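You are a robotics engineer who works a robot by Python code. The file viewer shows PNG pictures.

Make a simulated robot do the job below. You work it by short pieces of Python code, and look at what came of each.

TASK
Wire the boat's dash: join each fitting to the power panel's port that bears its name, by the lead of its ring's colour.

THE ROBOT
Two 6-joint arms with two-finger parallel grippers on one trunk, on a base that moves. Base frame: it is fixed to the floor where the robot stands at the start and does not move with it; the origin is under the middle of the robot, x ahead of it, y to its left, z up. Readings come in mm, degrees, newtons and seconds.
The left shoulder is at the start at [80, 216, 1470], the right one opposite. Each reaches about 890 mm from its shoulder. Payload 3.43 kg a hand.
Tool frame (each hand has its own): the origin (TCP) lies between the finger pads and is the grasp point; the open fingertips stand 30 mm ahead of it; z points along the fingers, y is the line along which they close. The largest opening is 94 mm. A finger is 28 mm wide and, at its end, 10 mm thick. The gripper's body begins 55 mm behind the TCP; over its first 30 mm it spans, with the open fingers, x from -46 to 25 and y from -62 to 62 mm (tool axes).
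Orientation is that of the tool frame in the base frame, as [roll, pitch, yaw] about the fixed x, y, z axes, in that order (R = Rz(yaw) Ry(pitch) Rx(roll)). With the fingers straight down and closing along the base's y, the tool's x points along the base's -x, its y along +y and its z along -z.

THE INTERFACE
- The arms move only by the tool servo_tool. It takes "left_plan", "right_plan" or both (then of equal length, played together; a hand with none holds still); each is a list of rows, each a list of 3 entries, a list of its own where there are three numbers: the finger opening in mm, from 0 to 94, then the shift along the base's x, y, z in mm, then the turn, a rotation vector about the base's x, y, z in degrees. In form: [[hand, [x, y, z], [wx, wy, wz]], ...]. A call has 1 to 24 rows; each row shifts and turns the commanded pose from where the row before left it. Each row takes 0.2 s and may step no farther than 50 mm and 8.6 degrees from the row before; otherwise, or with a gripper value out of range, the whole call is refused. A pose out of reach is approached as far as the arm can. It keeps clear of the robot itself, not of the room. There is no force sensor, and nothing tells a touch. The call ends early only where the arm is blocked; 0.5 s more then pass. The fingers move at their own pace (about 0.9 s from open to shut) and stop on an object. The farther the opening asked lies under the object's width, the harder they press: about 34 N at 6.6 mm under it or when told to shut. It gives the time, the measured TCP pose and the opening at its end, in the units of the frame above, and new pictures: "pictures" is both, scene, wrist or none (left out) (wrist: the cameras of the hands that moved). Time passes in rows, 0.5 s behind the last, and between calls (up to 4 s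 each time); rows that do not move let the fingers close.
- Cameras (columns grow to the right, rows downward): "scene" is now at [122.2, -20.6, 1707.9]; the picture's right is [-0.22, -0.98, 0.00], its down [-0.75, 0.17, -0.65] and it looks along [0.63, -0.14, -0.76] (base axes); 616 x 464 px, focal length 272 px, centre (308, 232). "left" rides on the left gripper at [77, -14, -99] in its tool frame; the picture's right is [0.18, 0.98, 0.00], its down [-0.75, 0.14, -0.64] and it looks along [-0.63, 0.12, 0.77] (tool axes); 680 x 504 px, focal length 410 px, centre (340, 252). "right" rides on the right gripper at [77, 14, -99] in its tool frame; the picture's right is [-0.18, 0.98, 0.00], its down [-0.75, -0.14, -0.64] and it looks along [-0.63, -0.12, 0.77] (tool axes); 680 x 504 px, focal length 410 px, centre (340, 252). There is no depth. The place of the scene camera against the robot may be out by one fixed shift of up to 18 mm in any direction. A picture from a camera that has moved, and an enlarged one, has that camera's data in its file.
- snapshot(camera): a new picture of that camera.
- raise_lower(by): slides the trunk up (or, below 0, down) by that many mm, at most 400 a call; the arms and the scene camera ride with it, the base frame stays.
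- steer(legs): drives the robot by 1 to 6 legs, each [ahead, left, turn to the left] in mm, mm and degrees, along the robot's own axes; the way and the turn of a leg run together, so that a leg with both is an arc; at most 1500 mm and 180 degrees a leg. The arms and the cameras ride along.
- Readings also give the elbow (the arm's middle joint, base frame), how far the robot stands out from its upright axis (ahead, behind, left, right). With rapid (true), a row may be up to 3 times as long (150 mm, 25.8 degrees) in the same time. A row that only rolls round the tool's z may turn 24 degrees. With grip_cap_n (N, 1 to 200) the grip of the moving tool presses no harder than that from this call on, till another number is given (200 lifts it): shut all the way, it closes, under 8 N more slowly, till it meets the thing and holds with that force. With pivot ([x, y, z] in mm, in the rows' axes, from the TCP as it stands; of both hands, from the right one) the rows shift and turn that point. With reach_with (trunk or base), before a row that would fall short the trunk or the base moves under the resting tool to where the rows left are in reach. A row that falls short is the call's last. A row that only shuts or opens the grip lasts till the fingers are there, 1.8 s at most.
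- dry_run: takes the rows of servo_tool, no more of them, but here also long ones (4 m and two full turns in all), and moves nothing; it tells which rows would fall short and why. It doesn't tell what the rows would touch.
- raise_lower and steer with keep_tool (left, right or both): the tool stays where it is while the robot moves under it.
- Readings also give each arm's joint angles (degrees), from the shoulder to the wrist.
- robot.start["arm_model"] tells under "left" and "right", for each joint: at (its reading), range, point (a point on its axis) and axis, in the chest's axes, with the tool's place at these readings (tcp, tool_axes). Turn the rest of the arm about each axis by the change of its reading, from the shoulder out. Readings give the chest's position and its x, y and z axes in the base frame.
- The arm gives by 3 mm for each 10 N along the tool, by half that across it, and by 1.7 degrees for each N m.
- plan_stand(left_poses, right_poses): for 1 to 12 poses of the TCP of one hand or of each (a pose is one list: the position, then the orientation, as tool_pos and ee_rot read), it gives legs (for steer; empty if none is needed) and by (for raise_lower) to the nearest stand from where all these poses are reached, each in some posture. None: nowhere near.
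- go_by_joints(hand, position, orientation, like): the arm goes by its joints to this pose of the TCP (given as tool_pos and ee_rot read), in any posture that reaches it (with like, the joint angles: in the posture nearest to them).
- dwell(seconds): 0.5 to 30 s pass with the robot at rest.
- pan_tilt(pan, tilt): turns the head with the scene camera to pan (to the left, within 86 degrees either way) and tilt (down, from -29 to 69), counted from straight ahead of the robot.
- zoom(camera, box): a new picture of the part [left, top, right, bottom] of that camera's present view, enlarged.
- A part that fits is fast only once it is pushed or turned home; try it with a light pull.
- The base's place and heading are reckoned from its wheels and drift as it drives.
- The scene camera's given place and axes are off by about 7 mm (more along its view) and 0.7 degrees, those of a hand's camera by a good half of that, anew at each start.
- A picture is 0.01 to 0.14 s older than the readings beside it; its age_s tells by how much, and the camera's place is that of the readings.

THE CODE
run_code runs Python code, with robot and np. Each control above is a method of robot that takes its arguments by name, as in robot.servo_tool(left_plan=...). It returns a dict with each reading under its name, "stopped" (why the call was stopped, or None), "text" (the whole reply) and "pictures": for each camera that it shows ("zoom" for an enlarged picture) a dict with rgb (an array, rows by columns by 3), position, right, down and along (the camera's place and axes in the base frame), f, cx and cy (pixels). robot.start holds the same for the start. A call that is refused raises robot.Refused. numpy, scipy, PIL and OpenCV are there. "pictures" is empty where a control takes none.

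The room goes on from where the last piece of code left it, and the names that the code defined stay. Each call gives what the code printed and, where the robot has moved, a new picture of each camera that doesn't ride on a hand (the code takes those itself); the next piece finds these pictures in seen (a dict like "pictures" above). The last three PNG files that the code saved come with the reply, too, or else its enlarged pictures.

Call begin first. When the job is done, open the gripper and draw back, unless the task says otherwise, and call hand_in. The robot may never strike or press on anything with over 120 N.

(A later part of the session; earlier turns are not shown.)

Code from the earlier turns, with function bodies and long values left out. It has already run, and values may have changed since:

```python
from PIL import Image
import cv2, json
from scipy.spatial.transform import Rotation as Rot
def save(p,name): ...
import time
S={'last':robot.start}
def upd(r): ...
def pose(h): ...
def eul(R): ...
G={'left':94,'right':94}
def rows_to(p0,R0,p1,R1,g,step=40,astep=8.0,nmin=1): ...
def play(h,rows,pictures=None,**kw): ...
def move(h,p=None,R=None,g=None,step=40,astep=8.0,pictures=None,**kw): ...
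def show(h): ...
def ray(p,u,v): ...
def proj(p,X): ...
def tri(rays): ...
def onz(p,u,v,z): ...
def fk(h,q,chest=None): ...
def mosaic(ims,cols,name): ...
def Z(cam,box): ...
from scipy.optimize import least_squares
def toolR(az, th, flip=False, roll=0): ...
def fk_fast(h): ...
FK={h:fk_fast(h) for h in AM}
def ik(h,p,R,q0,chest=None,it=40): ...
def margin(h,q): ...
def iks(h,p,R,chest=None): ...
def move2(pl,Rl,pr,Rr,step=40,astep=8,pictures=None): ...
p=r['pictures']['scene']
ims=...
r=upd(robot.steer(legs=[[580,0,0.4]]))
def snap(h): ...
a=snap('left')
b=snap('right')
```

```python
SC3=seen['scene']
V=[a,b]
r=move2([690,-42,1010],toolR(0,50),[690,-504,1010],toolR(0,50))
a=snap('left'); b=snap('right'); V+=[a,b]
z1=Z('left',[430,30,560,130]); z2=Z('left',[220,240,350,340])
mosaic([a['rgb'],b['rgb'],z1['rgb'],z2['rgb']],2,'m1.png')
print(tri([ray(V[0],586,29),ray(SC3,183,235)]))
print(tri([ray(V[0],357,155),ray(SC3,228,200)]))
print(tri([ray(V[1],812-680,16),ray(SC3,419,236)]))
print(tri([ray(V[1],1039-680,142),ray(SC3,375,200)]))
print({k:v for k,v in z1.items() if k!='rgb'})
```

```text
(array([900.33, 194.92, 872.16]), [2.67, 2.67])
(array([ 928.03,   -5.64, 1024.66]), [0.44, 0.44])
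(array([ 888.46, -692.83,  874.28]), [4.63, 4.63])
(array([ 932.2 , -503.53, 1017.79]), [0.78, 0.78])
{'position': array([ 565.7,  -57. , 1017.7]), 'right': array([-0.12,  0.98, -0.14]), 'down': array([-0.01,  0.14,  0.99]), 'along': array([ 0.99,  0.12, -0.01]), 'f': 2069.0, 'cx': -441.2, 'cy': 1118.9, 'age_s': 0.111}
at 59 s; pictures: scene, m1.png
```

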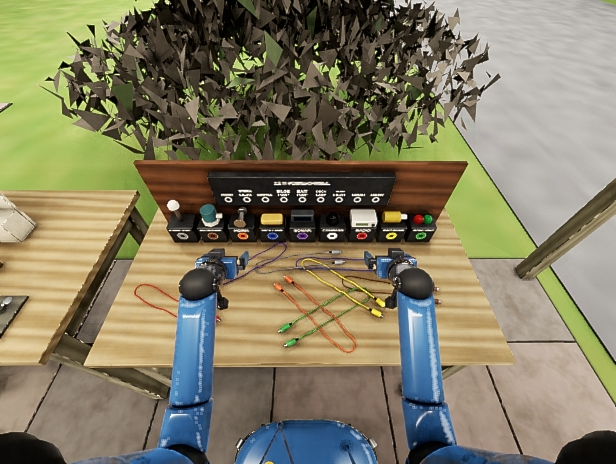

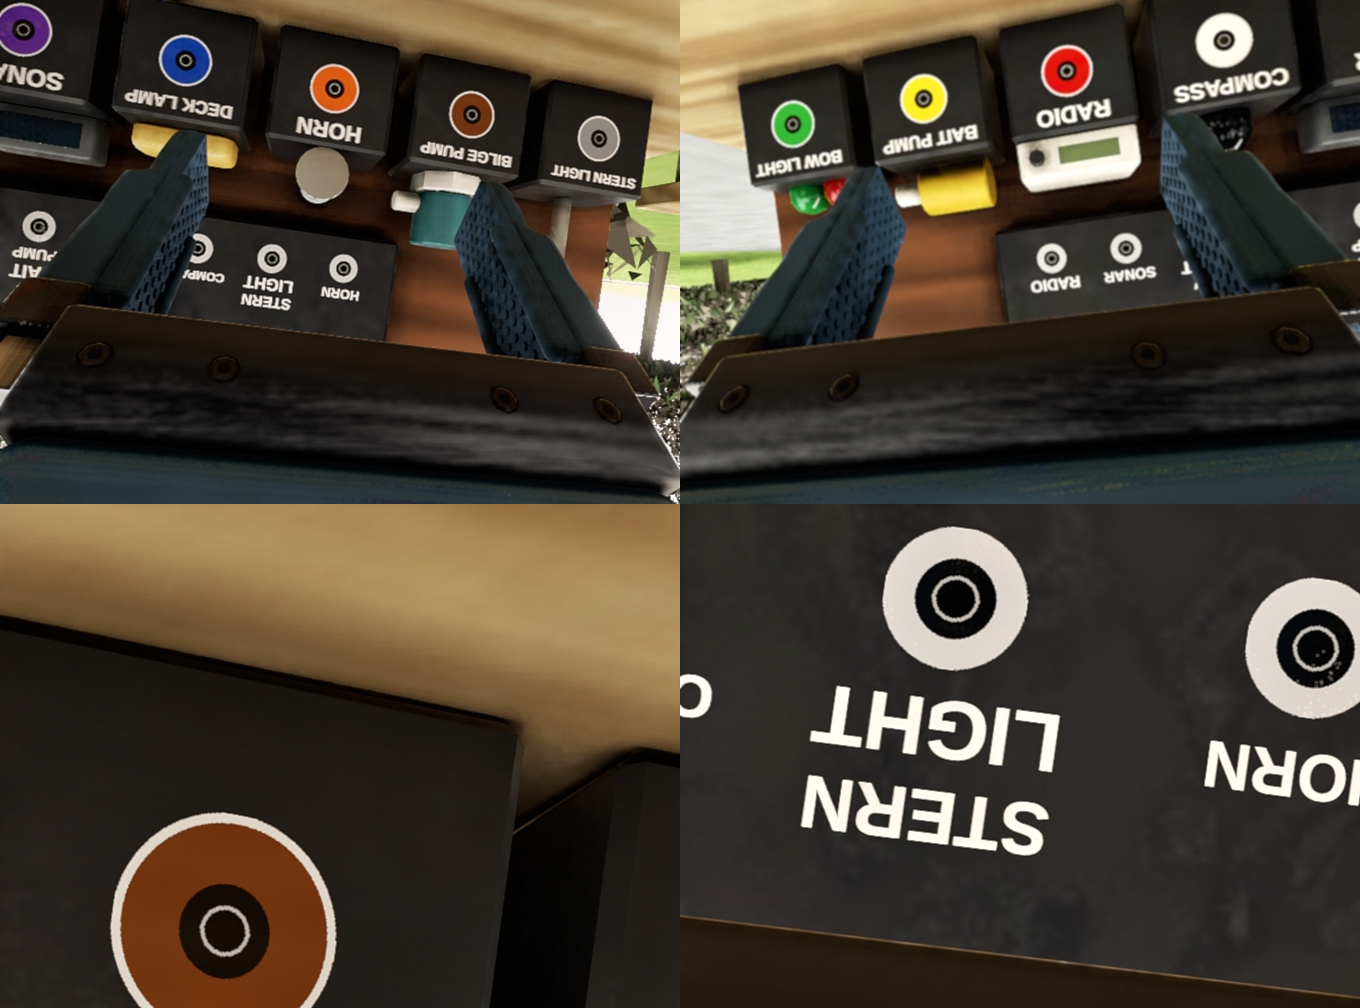

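```python
from scipy import ndimage as ndi
PORT={}
for k in range(9):
    PORT[f'F{k}']=np.array([895,194-111.0*k,873.]); PORT[f'P{k}']=np.array([930,-6-62.2*k,1021.])
RAD={'F':18.5,'P':12.7}
def sample(p,X):
    uv=proj(p,X); img=p['rgb'].astype(np.float32)
    return np.stack([ndi.map_coordinates(img[...,c],[uv[...,1]-0.5,uv[...,0]-0.5],order=1,cval=-1) for c in range(3)],-1)
def find_ring(p,X0,R,search=12,dbg=False):
    X0=np.array(X0,float)
    if (X0-p['position'])@p['along']<30: return None
    uv=proj(p,X0); H,W=p['rgb'].shape[:2]
    if not(5<uv[0]<W-5 and 5<uv[1]<H-5): return None
    s=0.25; n=int((R+search+5)/s); g=np.arange(-n,n+1)*s
    Y,Zz=np.meshgrid(g,g); I=sample(p,X0+np.stack([0*Y,Y,Zz],-1))
    valid=I.min(-1)>=0; I=np.where(valid,I.max(-1),40).astype(np.float32)
    m=int((R+3)/s); gg=np.arange(-m,m+1)*s; rr=np.hypot(*np.meshgrid(gg,gg))
    T=((rr<R)&(rr>7.2)).astype(np.float32)
    C=cv2.matchTemplate(I,T,cv2.TM_CCOEFF_NORMED); j,i=np.unravel_index(C.argmax(),C.shape)
    if C.max()<0.55: return None
    c=np.array([g[i+m],g[j+m]]); A=np.linspace(0,2*np.pi,90,endpoint=False); Rr=R
    for it in range(3):
        rs=np.arange(Rr-2.5,Rr+2.5,0.1)
        yy=c[0]+np.outer(np.cos(A),rs); zz=c[1]+np.outer(np.sin(A),rs)
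        Pp=sample(p,X0+np.stack([0*yy,yy,zz],-1)); ok=Pp.min((1,2))>=0; Pp=Pp.mean(-1)
        D=-ndi.gaussian_filter1d(Pp,4,axis=1,order=1,mode='nearest'); k=D.argmax(1); st=D.max(1)
        ok&=(st>0.45*np.percentile(st,75))&(k>3)&(k<len(rs)-4)
        if ok.sum()<60: return None
        e=np.array([np.sum(rs[max(0,kk-6):kk+7]*np.maximum(D[a,max(0,kk-6):kk+7],0)**2)/(1e-9+np.sum(np.maximum(D[a,max(0,kk-6):kk+7],0)**2)) for a,kk in enumerate(k)])
        M=np.c_[np.ones(90),np.cos(A),np.sin(A),np.cos(2*A),np.sin(2*A)]
        w=ok.copy()
        for _ in range(3):
            co=np.linalg.lstsq(M[w],e[w],rcond=None)[0]; res=e-M@co; w=ok&(np.abs(res)<max(0.25,2.5*np.std(res[w])))
        c=c+co[1:3]; Rr=co[0]
    X=X0+np.array([0,c[0],c[1]])
    return dict(uv=proj(p,X),X=X,R=Rr,n=int(w.sum()),rms=float(np.std(res[w])),cc=float(C.max()))
for p in V:
    for k,X in PORT.items():
        d=find_ring(p,X,RAD[k[0]])
        if d: print(p['hand'],k,d['X'],round(d['R'],2),d['n'],round(d['rms'],2),round(d['cc'],2))
def both(pl,Rl,store=True):
    # mirrored pose for the right hand about y=-273
    M=np.diag([1.,-1,1]); pr=np.array([pl[0],-546-pl[1],pl[2]]); Rr=M@Rl@M
    r=move2(pl,Rl,pr,Rr)
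    if 'out of reach' in r['text'] or r['stopped']: print(r['text'])
    a=snap('left'); b=snap('right')
    if store: V.extend([a,b])
    return a,b
ims=[]
for pl,Rl in [([760,60,990],toolR(0,50)),([760,-120,990],toolR(0,45)),([760,-120,1080],toolR(-25,50)),([740,50,1080],toolR(-30,45)),([740,-60,1000],toolR(20,35,roll=20)),([740,-60,1020],toolR(0,45,roll=-30))]:
    a,b=both(pl,Rl); ims+=[a['rgb'][::2,::2],b['rgb'][::2,::2]]
mosaic(ims,4,'m1.png')
```

```text
left F0 [895.   195.31 875.75] 19.92 90 0.09 0.65
left P0 [ 930.     -5.12 1023.54] 12.8 90 0.08 0.92
left P1 [ 930.    -68.63 1023.53] 12.77 90 0.08 0.92
left P2 [ 930.   -132.05 1023.52] 12.73 90 0.07 0.92
left P3 [ 930.   -195.32 1023.48] 12.68 86 0.07 0.92
left P4 [ 930.   -258.44 1023.46] 12.63 90 0.08 0.93
left P5 [ 930.   -321.45 1023.46] 12.61 74 0.07 0.93
right P4 [ 930.   -243.48 1018.03] 13.23 90 0.08 0.9
right P5 [ 930.   -308.3  1018.06] 13.23 90 0.08 0.9
right P7 [ 930.   -437.58 1018.15] 13.21 90 0.08 0.9
right F8 [ 895.   -702.36  869.16] 20.44 66 0.08 0.74
right P8 [ 930.   -502.   1018.22] 13.22 90 0.08 0.89
left F0 [895.   195.42 883.98] 20.07 90 0.07 0.61
left P0 [ 930.     -6.96 1028.05] 12.78 90 0.08 0.92
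left P1 [ 930.    -70.75 1028.07] 12.76 90 0.08 0.93
left F2 [895.   -39.34 884.69] 19.88 90 0.06 0.82
left P2 [ 930.   -134.28 1028.06] 12.7 58 0.07 0.61
left P4 [ 930.   -261.26 1028.04] 12.63 90 0.07 0.93
right F5 [ 895.   -350.14  877.2 ] 20.58 90 0.06 0.8
right F6 [ 895.   -469.73  876.91] 20.59 90 0.06 0.72
right F7 [ 895.   -588.98  876.62] 20.62 90 0.06 0.79
right P7 [ 930.   -439.6  1023.47] 13.22 90 0.06 0.91
right F8 [ 895.   -707.81  876.35] 20.63 90 0.06 0.64
right P8 [ 930.   -504.42 1023.19] 13.21 90 0.07 0.91
at 68 s; pictures: scene, m1.png
```

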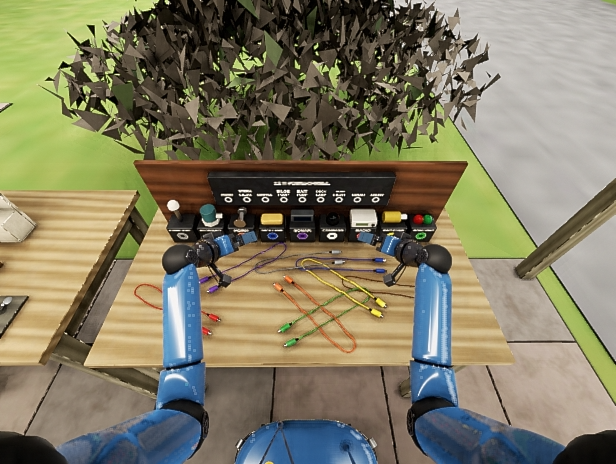

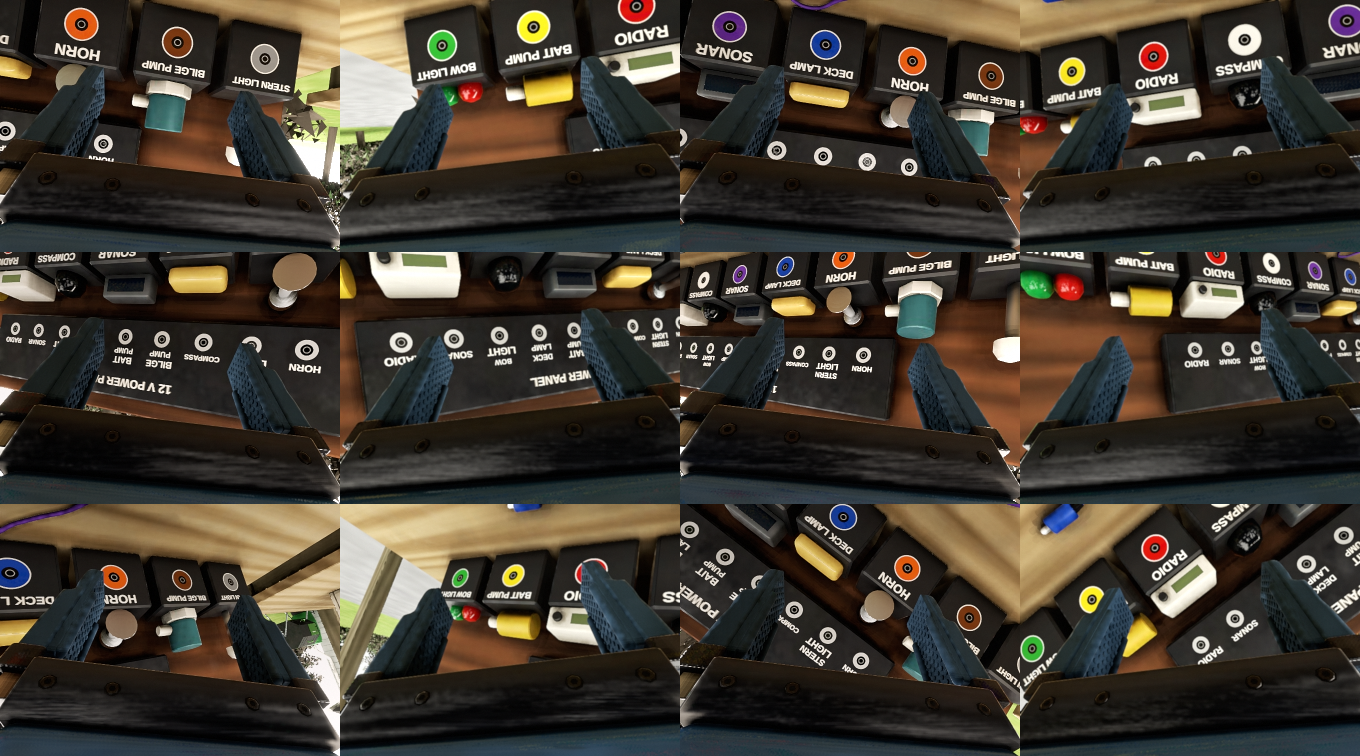

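```python
def camR(p): return np.array([p['right'],p['down'],p['along']]).T
for p in V[:8]:
    print(p['hand'],p['tR'].T@(p['position']-p['tp']),eul(p['tR'].T@camR(p)),p['f'],p['age_s'])
for k in range(9):
    PORT[f'F{k}']=np.array([878,186-108.5*k,886.]); PORT[f'P{k}']=np.array([920,-6-62*k,1026.])
RAD={'F':19,'P':12.5}
CAL={h:dict(d=np.zeros(6),f=1.0) for h in ('left','right','scene')}
def cor(p,c=None):
    # corrected camera
    h=p.get('hand','scene'); c=c or CAL[h]; q=dict(p)
    if 'raw' in p: q.update(p['raw'])
    q['raw']={k:q[k] for k in ('position','right','down','along','f')}
    Rc=camR(q); u,_,vt=np.linalg.svd(Rc); Rc=u@vt
    q['position']=np.array(q['position'])+Rc@c['d'][:3]
    Rc=Rc@Rot.from_rotvec(c['d'][3:],degrees=True).as_matrix()
    q['right'],q['down'],q['along']=Rc.T; q['f']=q['f']*c['f']
    return q
def detect_all(Vs,search=14):
    obs=[]
    for i,p in enumerate(Vs):
        q=cor(p)
        for k,X in PORT.items():
            d=find_ring(q,X,RAD[k[0]],search)
            if d and d['n']>=80 and d['rms']<0.2: obs.append((i,k,d['uv'],d['R']))
    return obs
def ba(Vs,obs,sp=0.5,sa=0.15,freef=False):
    keys=sorted(set(o[1] for o in obs)); hs=sorted(set(p.get('hand','scene') for p in Vs)); nv=len(Vs)
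    x0=np.r_[np.concatenate([np.r_[CAL[h]['d'],0] for h in hs]),np.concatenate([PORT[k] for k in keys]),np.zeros(6*nv)]
    by={i:[o for o in obs if o[0]==i] for i in range(nv)}; n0=7*len(hs); n1=n0+3*len(keys)
    def res(x,out=False):
        X={k:x[n0+3*j:n0+3*j+3] for j,k in enumerate(keys)}; rr=[]
        for i,p in enumerate(Vs):
            if not by[i]: continue
            j=hs.index(p.get('hand','scene')); q=cor(p,dict(d=x[7*j:7*j+6]+x[n1+6*i:n1+6*i+6],f=1+x[7*j+6]/100))
            rr.append((proj(q,np.array([X[o[1]] for o in by[i]]))-np.array([o[2] for o in by[i]])).ravel())
        rr=np.concatenate(rr)
        if out: return rr
        return np.r_[rr/0.2,(x[n1:].reshape(-1,6)/np.r_[[sp]*3,[sa]*3]).ravel(),(x[:n0].reshape(-1,7)/np.r_[[8]*3,[1]*3,1 if freef else 1e-3]).ravel()]
    s=least_squares(res,x0,loss='soft_l1',max_nfev=30); x=s.x
    for j,h in enumerate(hs): CAL[h]=dict(d=x[7*j:7*j+6],f=1+x[7*j+6]/100); print(h,CAL[h])
    for j,k in enumerate(keys): PORT[k]=x[n0+3*j:n0+3*j+3]; print(k,PORT[k],sum(o[1]==k for o in obs),round(np.mean([o[3] for o in obs if o[1]==k]),2))
    print('px rms',np.std(res(x,True)),'view dev',x[n1:].reshape(-1,6).std(0))
    return x[n1:].reshape(-1,6)
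obs=detect_all(V); print(len(obs)); dv=ba(V,obs)
```

```text
left [ 76.52 -13.8  -99.78] [-39.95   0.12  79.44] 410.5 0.107
right [  75.34   16.51 -100.27] [-39.83  -0.05 100.53] 410.5 0.128
left [ 76.84 -14.97 -99.5 ] [-39.94  -0.14  79.48] 410.5 0.111
right [  75.73   15.2  -100.73] [-39.81  -0.13 100.78] 410.5 0.1
left [  75.13  -14.66 -100.71] [-39.93  -0.05  79.46] 410.5 0.117
right [ 78.38  14.31 -99.9 ] [-39.99  -0.1  100.7 ] 410.5 0.105
left [ 76.11 -14.61 -99.7 ] [-39.96   0.22  79.3 ] 410.5 0.106
right [  76.35   15.37 -100.16] [-40.1   -0.15 100.59] 410.5 0.128
78
left {'d': array([ 1.  ,  0.02, -1.49,  0.29,  0.22,  0.2 ]), 'f': np.float64(0.9999991533621744)}
right {'d': array([ 1.12, -0.55,  1.76, -0.43,  0.44,  0.24]), 'f': np.float64(1.000001157646785)}
F0 [877.86 186.45 886.55] 4 19.11
F1 [878.47  76.79 886.64] 5 19.01
F2 [878.32 -32.29 886.6 ] 4 18.89
F3 [ 878.15 -140.3   886.76] 3 18.78
F4 [ 877.57 -248.41  886.31] 3 19.34
F5 [ 877.94 -355.97  886.24] 2 19.57
F6 [ 878.14 -465.85  886.28] 3 19.56
F7 [ 877.6  -574.13  886.2 ] 4 19.68
F8 [ 877.79 -682.59  886.11] 3 19.81
P0 [ 919.94   -5.4  1025.77] 7 12.38
P1 [ 919.89  -67.57 1025.56] 6 12.53
P2 [ 919.82 -129.73 1025.62] 7 12.62
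P3 [ 920.01 -191.83 1025.56] 3 12.33
P4 [ 919.63 -253.21 1025.68] 7 12.55
P5 [ 919.91 -315.49 1025.76] 4 12.74
P6 [ 920.04 -378.26 1025.79] 1 12.81
P7 [ 920.31 -440.26 1025.55] 6 12.78
P8 [ 920.28 -502.59 1025.53] 6 12.74
px rms 2.963260893897608 view dev [0.13 0.1  0.24 0.2  0.5  0.34]
at 68 s; pictures: none, as the robot has not moved
```

```python
def ba(Vs,obs,sp=0.5,sa=0.15,freef=False,verbose=True):
    keys=sorted(set(o[1] for o in obs)); hs=sorted(set(p.get('hand','scene') for p in Vs)); nv=len(Vs)
    x0=np.r_[np.concatenate([np.r_[CAL[h]['d'],0] for h in hs]),np.concatenate([PORT[k] for k in keys]),np.zeros(6*nv)]
    by={i:[o for o in obs if o[0]==i] for i in range(nv)}; n0=7*len(hs); n1=n0+3*len(keys)
    raws=[]
    for p in Vs:
        q=dict(p); q.update(p.get('raw',{})); u,_,vt=np.linalg.svd(camR(q)); raws.append((np.array(q['position']),u@vt,q['f'],q['cx'],q['cy']))
    oi=np.array([o[0] for o in obs]); ok=np.array([keys.index(o[1]) for o in obs]); ouv=np.array([o[2] for o in obs])
    hv=np.array([hs.index(p.get('hand','scene')) for p in Vs]); RP=np.array([r[0] for r in raws]); RR=np.array([r[1] for r in raws]); RF=np.array([r[2:] for r in raws])
    W=np.ones(len(obs))
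    def res(x,out=False):
        c=x[:n0].reshape(-1,7); X=x[n0:n1].reshape(-1,3); d=c[hv,:6]+x[n1:].reshape(-1,6)
        P=RP+np.einsum('nij,nj->ni',RR,d[:,:3]); Rc=RR@Rot.from_rotvec(d[:,3:],degrees=True).as_matrix()
        Y=np.einsum('nji,nj->ni',Rc[oi],X[ok]-P[oi]); f=(RF[:,0]*(1+c[hv,6]/100))[oi]
        rr=RF[oi,1:]+f[:,None]*Y[:,:2]/Y[:,2:]-ouv
        if out: return rr
        return np.r_[(rr*W[:,None]).ravel()/0.2,(x[n1:].reshape(-1,6)/np.r_[[sp]*3,[sa]*3]).ravel(),(c/np.r_[[8]*3,[1]*3,1 if freef else 1e-3]).ravel()]
    x=x0
    for it in range(3):
        x=least_squares(res,x,method='lm').x; e=np.linalg.norm(res(x,True),axis=1); W[:]=1/np.sqrt(1+(e/0.8)**2)
    for j,h in enumerate(hs): CAL[h]=dict(d=x[7*j:7*j+6],f=1+x[7*j+6]/100); print(h,CAL[h])
    for j,k in enumerate(keys):
        PORT[k]=x[n0+3*j:n0+3*j+3]
        if verbose: print(k,PORT[k],sum(o[1]==k for o in obs),round(np.mean([o[3] for o in obs if o[1]==k]),2))
    print('px rms',np.std(res(x,True)),'max',e.max(),'view dev',x[n1:].reshape(-1,6).std(0))
    return x[n1:].reshape(-1,6)
dv=ba(V,obs,verbose=False)
obs=detect_all(V); print(len(obs)); dv=ba(V,obs)
```

```text
left {'d': array([ 0.1 , -3.71, -0.27,  0.03, -0.44, -0.05]), 'f': np.float64(0.9999999964836105)}
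right {'d': array([ 2.07,  0.93,  4.78, -0.23, -0.51, -0.23]), 'f': np.float64(0.9999999908326466)}
px rms 0.02754932531781693 max 0.09911320492314046 view dev [0.18 0.19 0.27 0.07 0.07 0.08]
78
left {'d': array([ 0.14, -3.63, -0.23,  0.06, -0.43, -0.06]), 'f': np.float64(0.9999999997597353)}
right {'d': array([ 1.98,  0.79,  4.75, -0.26, -0.5 , -0.25]), 'f': np.float64(0.9999999891858077)}
F0 [870.04 172.47 891.03] 4 18.44
F1 [869.88  64.6  891.2 ] 5 18.35
F2 [869.6  -43.14 891.41] 4 18.29
F3 [ 869.23 -150.72  891.66] 4 18.54
F4 [ 868.96 -258.14  891.86] 3 18.52
F5 [ 868.25 -365.56  892.11] 2 18.4
F6 [ 869.05 -473.1   891.73] 3 18.56
F7 [ 868.91 -581.24  891.76] 4 18.66
F8 [ 869.29 -689.8   891.56] 3 18.9
P0 [ 919.23  -11.07 1024.05] 7 12.35
P1 [ 919.19  -72.9  1024.12] 6 12.44
P2 [ 919.04 -134.72 1024.19] 7 12.49
P3 [ 918.84 -196.48 1024.25] 3 12.34
P4 [ 918.72 -258.27 1024.36] 7 12.41
P5 [ 918.5  -319.94 1024.45] 4 12.52
P7 [ 918.4  -443.27 1024.59] 6 12.55
P8 [ 918.35 -505.02 1024.66] 6 12.55
px rms 0.02822515550323408 max 0.09517911364618119 view dev [0.19 0.19 0.28 0.07 0.07 0.08]
at 68 s; pictures: none, as the robot has not moved
```

```python
def path_check(h,poses,q0=None,astep=8,step=40,verbose=False):
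    q=np.array(S['last'][h+'_joint angles'],float) if q0 is None else np.array(q0,float)
    p0,R0,_,_=FK[h](q); c,C=np.array(S['last']['chest position']),np.array(S['last']['chest axes']).T
    p0=c+C@p0; R0=C@R0; worst=999
    for p1,R1 in poses:
        p1=np.array(p1,float); w=Rot.from_matrix(R1@R0.T).as_rotvec(degrees=True)
        n=int(max(1,np.ceil(np.linalg.norm(p1-p0)/step),np.ceil(np.linalg.norm(w)/astep)))
        for i in range(1,n+1):
            qn,ok=ik(h,p0+(p1-p0)*i/n,Rot.from_rotvec(w*i/n,degrees=True).as_matrix()@R0,q)
            if not ok or np.abs(qn-q).max()>45: return -999,q
            q=qn; worst=min(worst,margin(h,q))
        if verbose: print(np.round(q),round(margin(h,q)))
        p0,R0=p1,R1
    return worst,q
def spin(R,a): return R@Rot.from_euler('z',a,degrees=True).as_matrix()
r=move2([690,100,1080],toolR(0,35),[690,-646,1080],toolR(0,35)); show('left'); show('right')
for h,y in (('left',100),('right',-646)):
    for s in (1,-1):
        print(h,s,path_check(h,[([690,y,1080],spin(toolR(0,35),s*90)),([690,y,1080],spin(toolR(0,35),s*180))]))
```

```text
left [688.6, 98.5, 1080.5] [179.9, 35.1, 180.0] gap 93.8 J [23.6, 13.6, 0.0, 115.6, 13.1, -96.3, -17.9] t 69.7
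right [687.0, -646.9, 1076.8] [180.0, 34.9, -179.7] gap 93.9 J [23.6, 13.9, 0.0, 114.6, 13.6, -95.9, -18.9] t 69.7
left 1 (np.float64(-26.01903631392554), array([  23.66,   13.96,    0.  ,  115.02,   13.19,  -96.08, -198.02]))
left -1 (np.float64(10.021267462227655), array([ 23.66,  13.96,   0.  , 115.02,  13.19, -96.08, 161.98]))
right 1 (np.float64(10.292422857501833), array([ 23.24,  14.49,   0.  , 114.25,  13.33, -95.9 , 161.71]))
right -1 (np.float64(-26.290211941106662), array([  23.23,   14.49,    0.  ,  114.25,   13.33,  -95.9 , -198.29]))
at 70 s; pictures: scene
```

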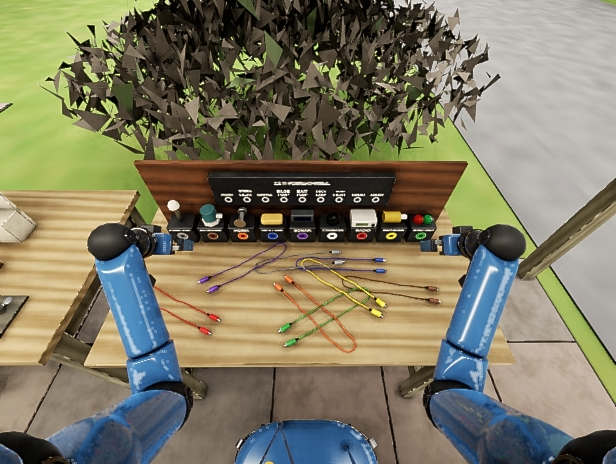

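```python
a,b=both([690,100,1080],spin(toolR(0,35),-90))
z1=Z('scene',[110,190,230,280]); z2=Z('scene',[400,190,520,280])
ims=[a['rgb'],b['rgb'],z1['rgb'],z2['rgb']]
a,b=both([690,100,1080],spin(toolR(0,35),-179.9))
ims+=[a['rgb'],b['rgb']]
mosaic(ims,2,'m1.png'); show('left'); show('right')
```

```text
left [688.4, 101.8, 1079.5] [-179.6, -35.1, -0.5] gap 93.8 J [23.9, 13.7, 0.0, 115.3, 13.2, -96.0, 161.4] t 75.5
right [691.0, -645.8, 1080.5] [179.6, -34.7, 0.5] gap 93.9 J [23.1, 14.9, 0.0, 114.2, 13.0, -96.4, 161.6] t 75.5
at 76 s; pictures: scene, m1.png
```

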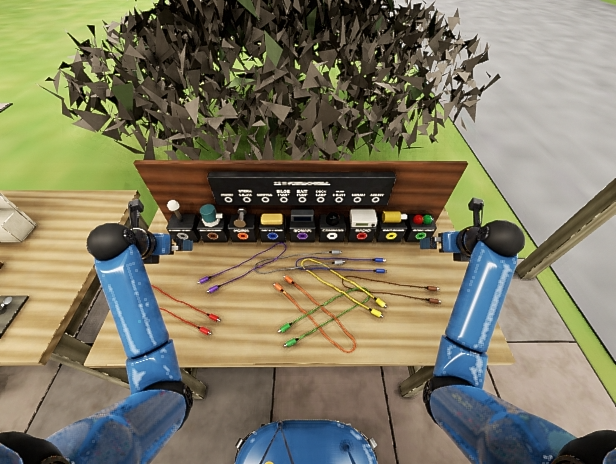

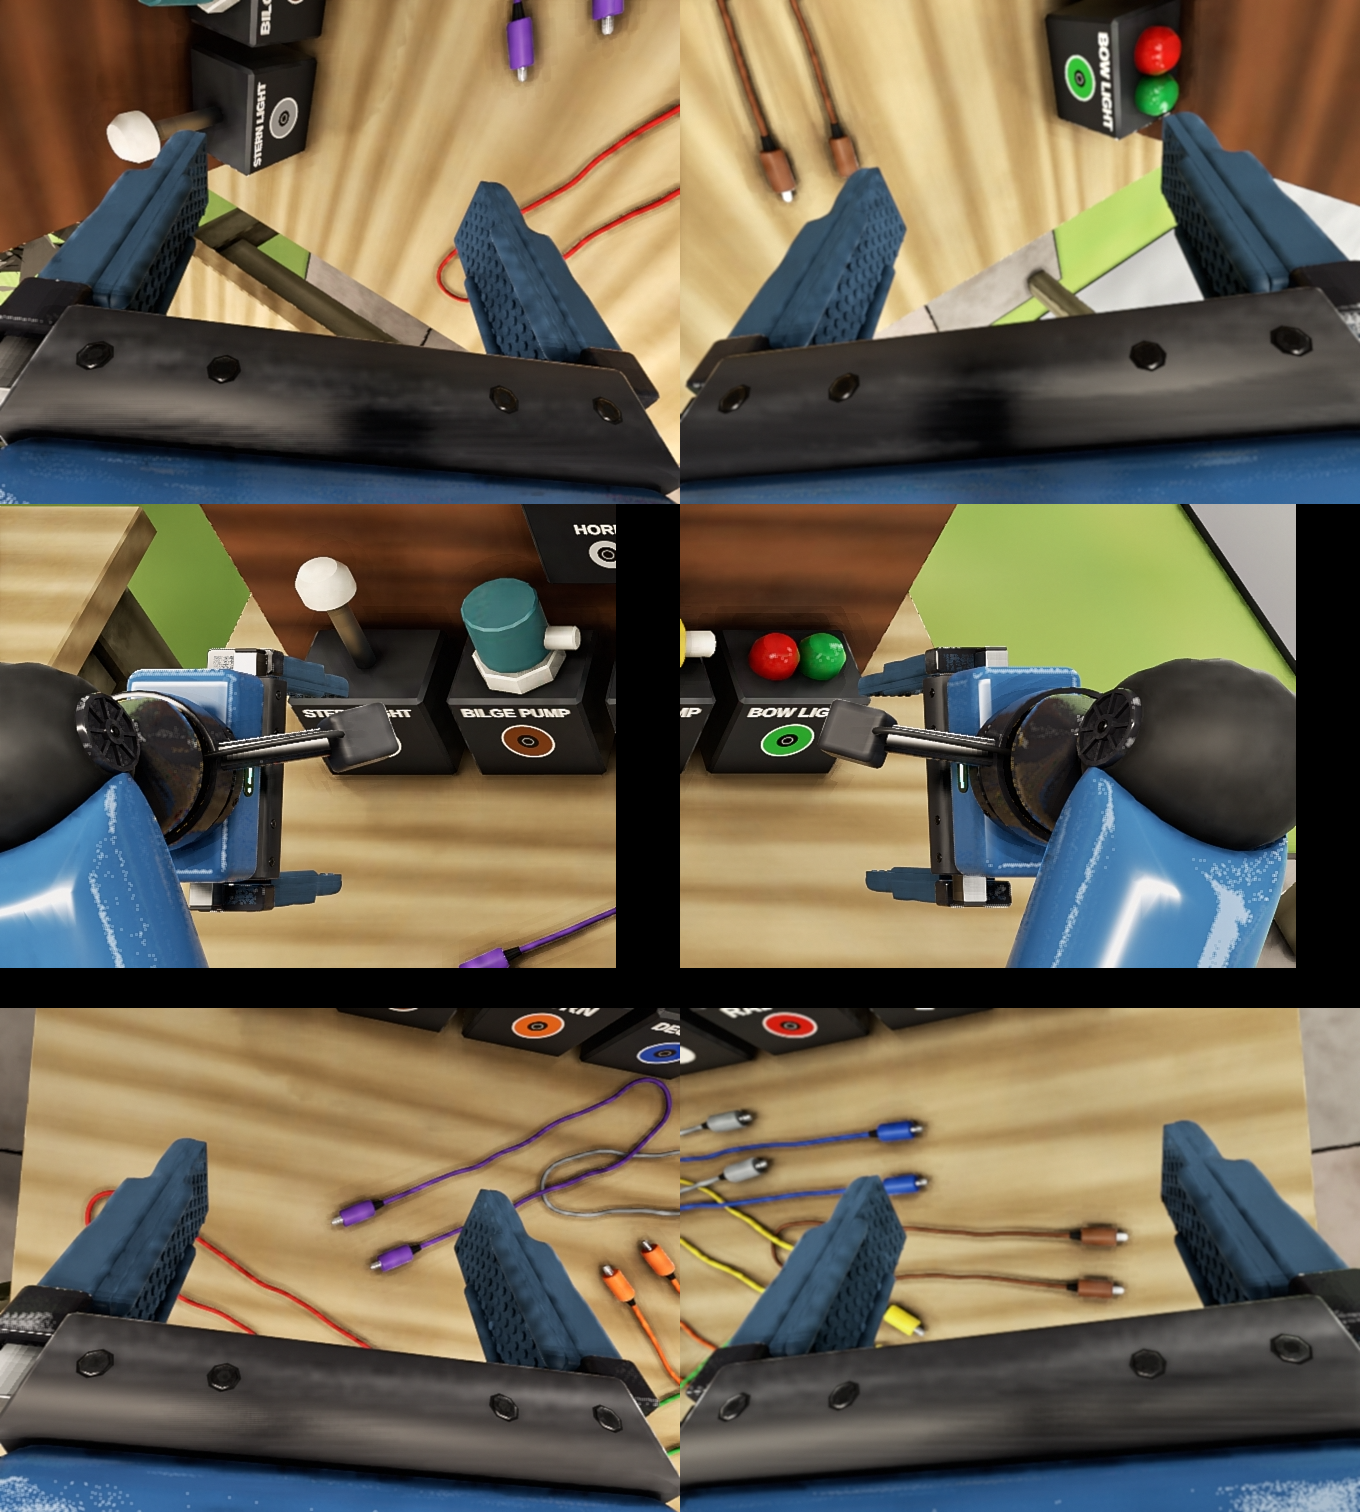

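```python
ims=[]
for pl,Rl in [([770,110,1000],toolR(0,45,True)),([790,110,930],toolR(0,50,True)),([700,110,940],toolR(0,35,True))]:
    print(path_check('left',[(pl,Rl)]))
    a,b=both(pl,Rl); ims+=[a['rgb'],b['rgb']]
mosaic(ims,2,'m1.png')
obs=detect_all(V); print(len(obs)); dv=ba(V,obs)
```

```text
(np.float64(11.574321352768209), array([ 22.18,  15.5 ,   0.  ,  92.83,  16.68, -66.36, 157.34]))
(np.float64(17.47579005373666), array([ 21.78,  15.74,   0.  ,  77.49,  22.31, -47.49, 150.33]))
(np.float64(16.550855434173457), array([ 24.39,   8.39,   0.  ,  95.7 ,  14.22, -72.02, 155.45]))
90
left {'d': array([ 0.37, -2.18,  0.06, -0.01, -0.44,  0.08]), 'f': np.float64(0.9999999687954985)}
right {'d': array([ 1.19,  1.36,  4.89, -0.38, -0.44, -0.18]), 'f': np.float64(0.9999999857214026)}
F0 [871.32 173.77 892.83] 7 18.32
F1 [871.07  65.52 892.8 ] 7 18.25
F2 [870.7  -42.43 892.81] 5 18.28
F3 [ 870.36 -150.26  892.85] 4 18.53
F4 [ 870.11 -257.93  892.84] 3 18.53
F5 [ 870.14 -365.37  892.39] 2 18.41
F6 [ 870.79 -473.54  892.01] 4 18.63
F7 [ 870.72 -582.2   891.92] 6 18.57
F8 [ 871.06 -691.28  891.66] 6 18.72
P0 [ 920.14  -10.62 1025.84] 7 12.35
P1 [ 920.1   -72.53 1025.8 ] 6 12.44
P2 [ 920.01 -134.47 1025.74] 7 12.49
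P3 [ 919.65 -196.31 1025.71] 3 12.34
P4 [ 919.71 -258.33 1025.66] 7 12.42
P5 [ 919.54 -320.13 1025.65] 4 12.52
P7 [ 919.28 -443.78 1025.63] 6 12.56
P8 [ 919.16 -505.65 1025.62] 6 12.55
px rms 0.036907377184243126 max 0.1334309051045622 view dev [0.21 0.17 0.27 0.06 0.06 0.07]
at 79 s; pictures: scene, m1.png
```

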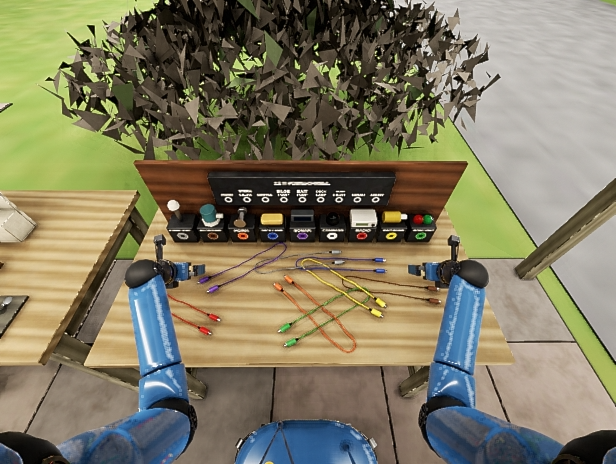

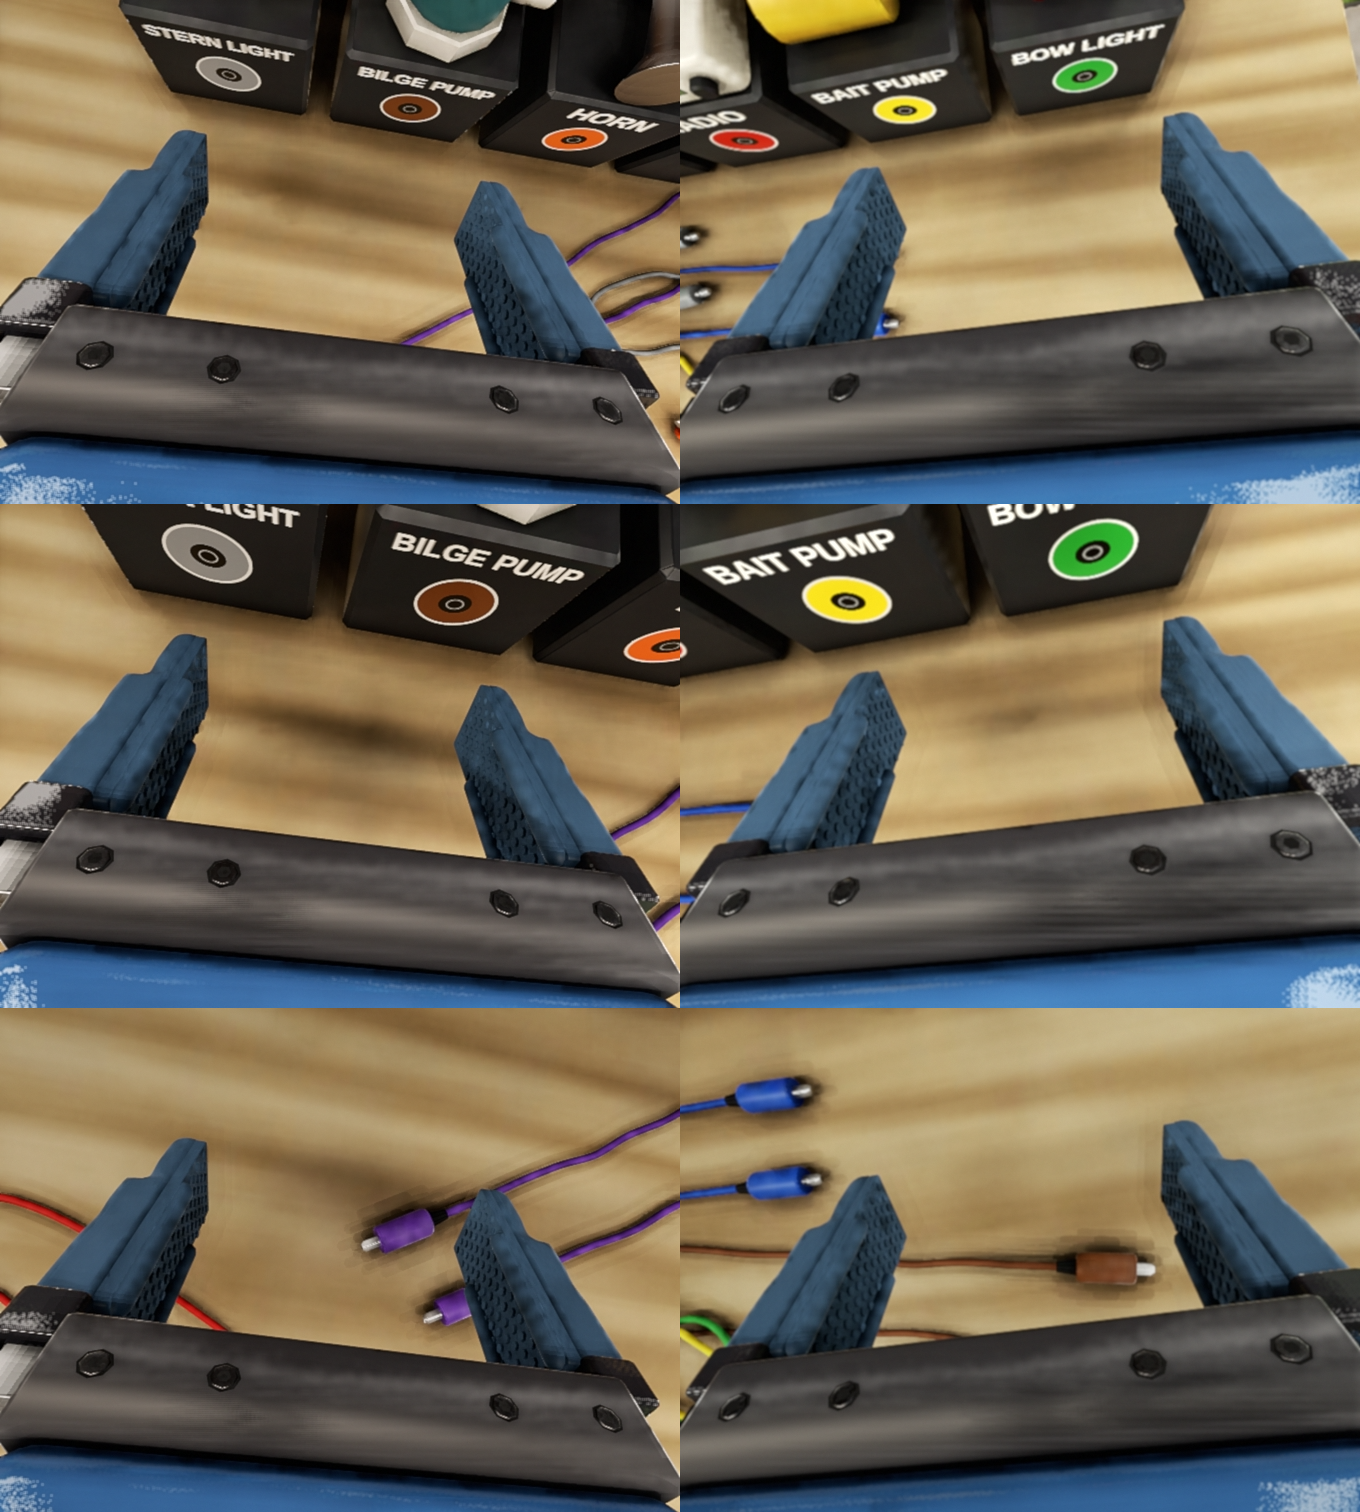

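```python
def zoom(h,box):
    p=Z(h,box); p['hand']=h
    if h!='scene': p['tp'],p['tR']=pose(h)
    return cor(p)
def zoom_at(h,X,w=120,p=None):
    p=p or cor(snap(h)); u,v=proj(p,X); H,W=p['rgb'].shape[:2]; hh=w*H/W
    l=np.clip(u-w/2,0,W-w); t=np.clip(v-hh/2,0,H-hh)
    return zoom(h,[l,t,l+w,t+hh])
z1=zoom('left',[340,170,480,275]); z2=zoom('right',[360,210,500,315])
PORT['P6']=(PORT['P5']+PORT['P7'])/2
SZ=[zoom('scene',[160+75*i,170,270+75*i,253]) for i in range(3)]+[zoom('scene',[335,170,445,253])]
for p in SZ:
    for k,X in PORT.items():
        d=find_ring(p,X,RAD[k[0]],25)
        if d: print(k,d['X']-X,round(d['R'],2),d['n'])
z3=zoom('scene',[180,250,290,333]); z4=zoom('scene',[350,250,460,333])
mosaic([z1['rgb'],z2['rgb'],z3['rgb'],z4['rgb']],2,'m1.png')
```

```text
F0 [ 0.   -0.72  9.79] 18.07 89
P0 [ 0.   -0.04  7.8 ] 12.1 90
F1 [0.   0.07 9.68] 18.0 90
P1 [0.   0.36 7.48] 12.09 90
F2 [0.   0.74 9.53] 17.99 90
P2 [0.   0.81 7.21] 12.09 90
P1 [0.   0.35 7.47] 12.1 90
F2 [0.   0.73 9.53] 17.98 86
P2 [0.   0.78 7.2 ] 12.1 90
F3 [0.   1.53 9.29] 17.96 90
P3 [0.   1.14 7.16] 12.1 90
F4 [0.   2.42 8.98] 17.95 90
P4 [0.   1.77 6.74] 12.08 90
F5 [0.   3.19 8.77] 17.98 90
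P5 [0.   2.23 6.49] 12.08 90
P6 [0.   2.78 6.21] 12.06 90
F5 [0.   3.18 8.78] 17.99 89
P5 [0.   2.25 6.49] 12.08 90
F6 [0.   4.61 7.72] 17.97 89
P6 [0.   2.78 6.2 ] 12.07 90
F7 [0.   6.73 7.28] 17.97 90
P7 [0.   3.37 5.95] 12.06 89
P8 [0.   4.05 5.69] 12.05 90
F6 [0.   4.64 7.73] 17.96 90
P6 [0.   2.8  6.21] 12.05 80
F7 [0.   6.76 7.3 ] 17.97 90
P7 [0.   3.41 5.95] 12.05 90
F8 [0.   9.23 6.7 ] 17.94 88
P8 [0.   4.08 5.68] 12.05 90
at 79 s; pictures: m1.png
```

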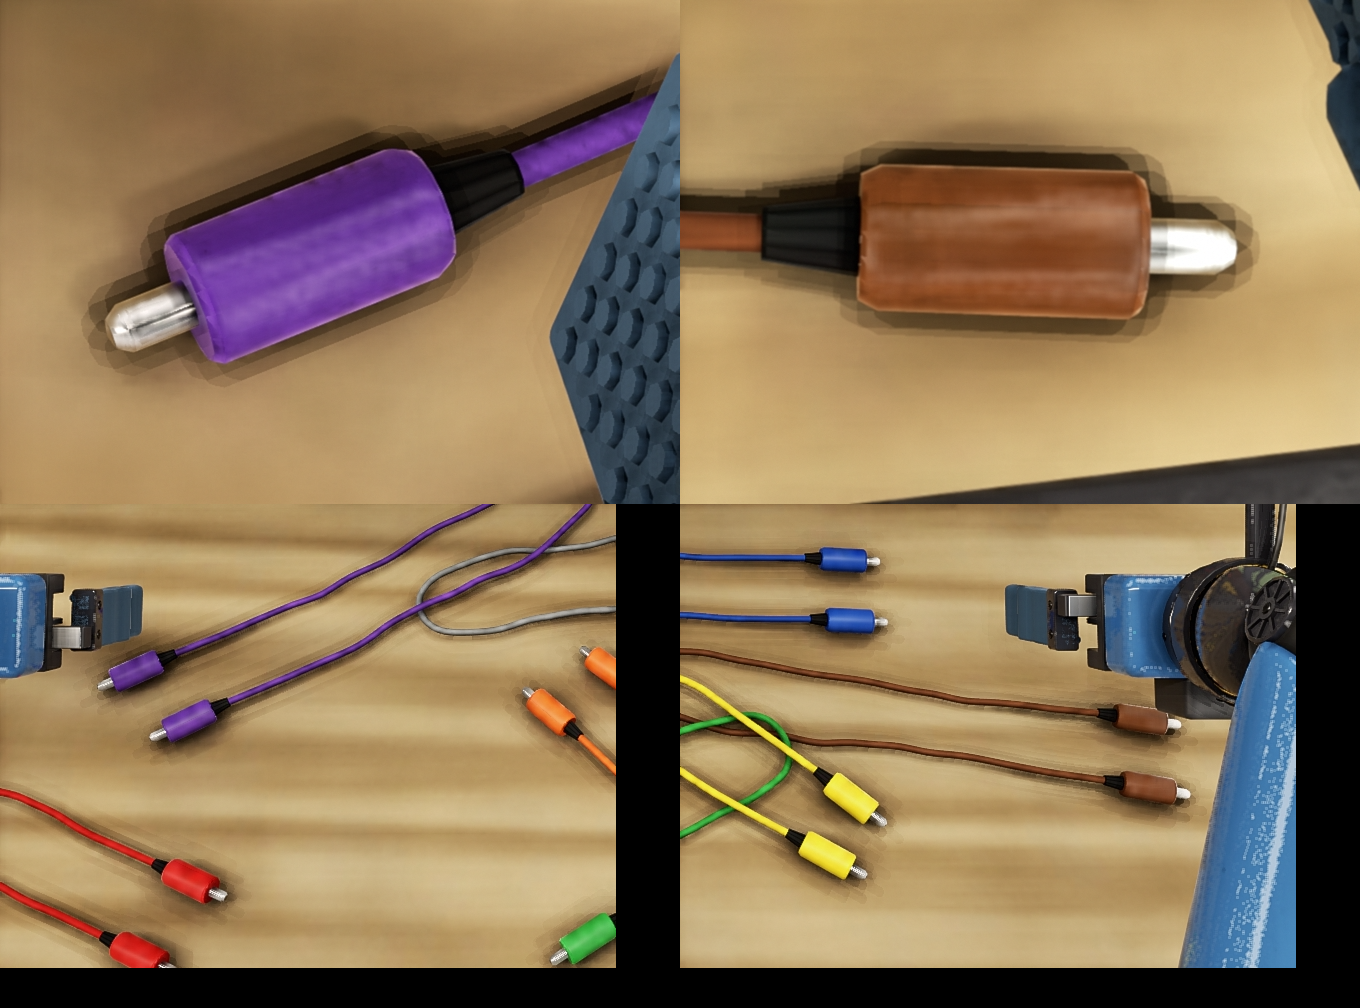

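```python
RAD={'F':18.5,'P':12.5}
V+=SZ
obs=detect_all(V,25); print(len(obs)); dv=ba(V,obs)
z1,z2,z3,z4=[cor(z) for z in (z1,z2,z3,z4)]
tip=tri([ray(z1,112,331),ray(z3,99,184)]); rear=tri([ray(z1,518,172),ray(z3,177,150)]); print(tip,rear,np.linalg.norm(tip[0]-rear[0]))
tip=tri([ray(z2,557,248),ray(z4,501,220)]); rear=tri([ray(z2,83,233),ray(z4,417,209)]); print(tip,rear,np.linalg.norm(tip[0]-rear[0]))
zz=tip[0][2]
pts={n:onz(z2,u,v,zz) for n,(u,v) in dict(tip=(557,248),front=(469,246),back=(179,235),boot=(83,233),top=(320,167),bot=(318,315),pint=(490,219),pinb=(490,274),ct=(30,211),cb=(30,250)).items()}
for a_,b_ in [('tip','front'),('front','back'),('back','boot'),('top','bot'),('pint','pinb'),('ct','cb')]: print(a_,b_,np.linalg.norm(pts[a_]-pts[b_]))
```

```text
120
left {'d': array([ 0.37, -1.82,  0.29,  0.06, -0.42,  0.05]), 'f': np.float64(0.999999964524849)}
right {'d': array([ 0.26,  1.63,  5.35, -0.36, -0.35, -0.15]), 'f': np.float64(0.9999999870797187)}
scene {'d': array([-6.47, -0.8 , -4.32, -0.36,  0.55, -0.14]), 'f': np.float64(0.9999999832899789)}
F0 [871.12 173.6  892.86] 8 18.45
F1 [870.99  65.53 892.86] 8 18.37
F2 [870.81 -42.38 892.81] 7 18.28
F3 [ 870.7  -150.32  892.73] 5 18.45
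F4 [ 870.54 -258.23  892.68] 4 18.41
F5 [ 870.21 -366.21  892.75] 4 18.25
F6 [ 870.04 -474.16  892.72] 6 18.51
F7 [ 869.85 -582.11  892.71] 8 18.59
F8 [ 870.16 -690.4   892.43] 7 18.81
P0 [ 920.64  -10.51 1025.79] 8 12.34
P1 [ 920.55  -72.47 1025.77] 8 12.37
P2 [ 920.48 -134.46 1025.72] 9 12.42
P3 [ 920.36 -196.43 1025.7 ] 4 12.29
P4 [ 920.28 -258.46 1025.67] 8 12.4
P5 [ 920.17 -320.38 1025.63] 6 12.39
P6 [ 920.01 -382.33 1025.64] 4 12.17
P7 [ 919.91 -444.28 1025.65] 8 12.45
P8 [ 919.81 -506.22 1025.65] 8 12.43
px rms 0.04199724533205694 max 0.14425343273584842 view dev [0.24 0.18 0.31 0.05 0.05 0.07]
(array([701.1 ,  89.27, 856.53]), [0.3, 0.3]) (array([724.25,  48.11, 856.46]), [0.51, 0.51]) 47.21648515076668
(array([ 672.59, -708.34,  857.59]), [0.32, 0.32]) (array([ 680.66, -661.48,  856.47]), [0.24, 0.24]) 47.561025573113426
tip front 8.614286850071304
front back 29.003480830051657
back boot 9.803004475752013
top bot 15.139632695345455
pint pinb 5.575321925719861
ct cb 4.0519107625696416
at 79 s; pictures: none, as the robot has not moved
```

```python
ZP=856.7; ZT=849.2
MOUNT={}
def fit_mount(Vs):
    for h in ('left','right'):
        ps=[p for p in Vs if p.get('hand')==h and 'raw' not in p]
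        T=np.array([p['tR'].T@(p['position']-p['tp']) for p in ps]); Rs=Rot.from_matrix([p['tR'].T@camR(p) for p in ps])
        MOUNT[h]=(T.mean(0),Rs.mean().as_matrix()); print(h,len(ps),T.mean(0),T.std(0),(Rs*Rs.mean().inv()).as_rotvec(degrees=True).std(0))
fit_mount(V)
r=move2([560,290,1100],toolR(0,30,True),[560,-836,1100],toolR(0,30,True)); show('left'); show('right')
def topmap(name='map.png',x0=440,x1=900,y0=-840,y1=340,s=1.3,tiles=None,ret=False):
    xs=np.arange(x1,x0,-1/s); ys=np.arange(y1,y0,-1/s); Y,X=np.meshgrid(ys,xs); P=np.stack([X,Y,0*X+ZP-3],-1)
    out=np.zeros(X.shape+(3,),np.float32); p0=cor(dict(snap('scene'),hand='scene')); uv=proj(p0,P)
    u0,u1,v0,v1=max(0,uv[...,0].min()),min(616,uv[...,0].max()),max(0,uv[...,1].min()),min(464,uv[...,1].max())
    w=140; hh=105
    for t in np.arange(v0,v1,hh-4):
        for l in np.arange(u0,u1,w-4):
            l=min(l,616-w); t=min(t,464-hh)
            z=zoom('scene',[l,t,l+w,t+hh]); I=sample(z,P); ok=I.min(-1)>=0; out[ok]=I[ok]
    out=out.astype(np.uint8).copy()
    for x in range(int(np.ceil(x0/100))*100,x1+1,100):
        j=int((x1-x)*s); out[min(j,out.shape[0]-1),::6]=255; cv2.putText(out,str(x),(2,j+12),0,0.45,(255,255,255),1)
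    for y in range(int(np.ceil(y0/100))*100,y1+1,100):
        i=int((y1-y)*s); out[::6,min(i,out.shape[1]-1)]=255; cv2.putText(out,str(y),(i+2,out.shape[0]-4),0,0.45,(255,255,255),1)
    Image.fromarray(out).save(name)
    S['map']=(x1,y1,s)
    return out
def mp(u,v):
    x1,y1,s=S['map']; return np.array([x1-v/s,y1-u/s,ZP])
t=time.time(); m=topmap(); print(time.time()-t)
```

```text
left 13 [  76.66  -14.14 -100.21] [0.96 0.69 0.87] [0.11 0.07 0.09]
right 13 [  77.21   14.92 -100.1 ] [1.35 0.95 0.6 ] [0.1  0.1  0.06]
left [561.5, 290.1, 1099.7] [-179.8, -30.0, 0.2] gap 93.8 J [54.7, 20.6, 0.0, 111.2, 25.6, -110.9, 139.7] t 80.9
right [561.0, -837.0, 1101.1] [-179.4, -29.7, 0.0] gap 93.9 J [54.2, 21.9, 0.0, 109.6, 26.1, -111.7, 139.3] t 80.9
10.964530944824219
at 81 s; pictures: scene, map.png
```

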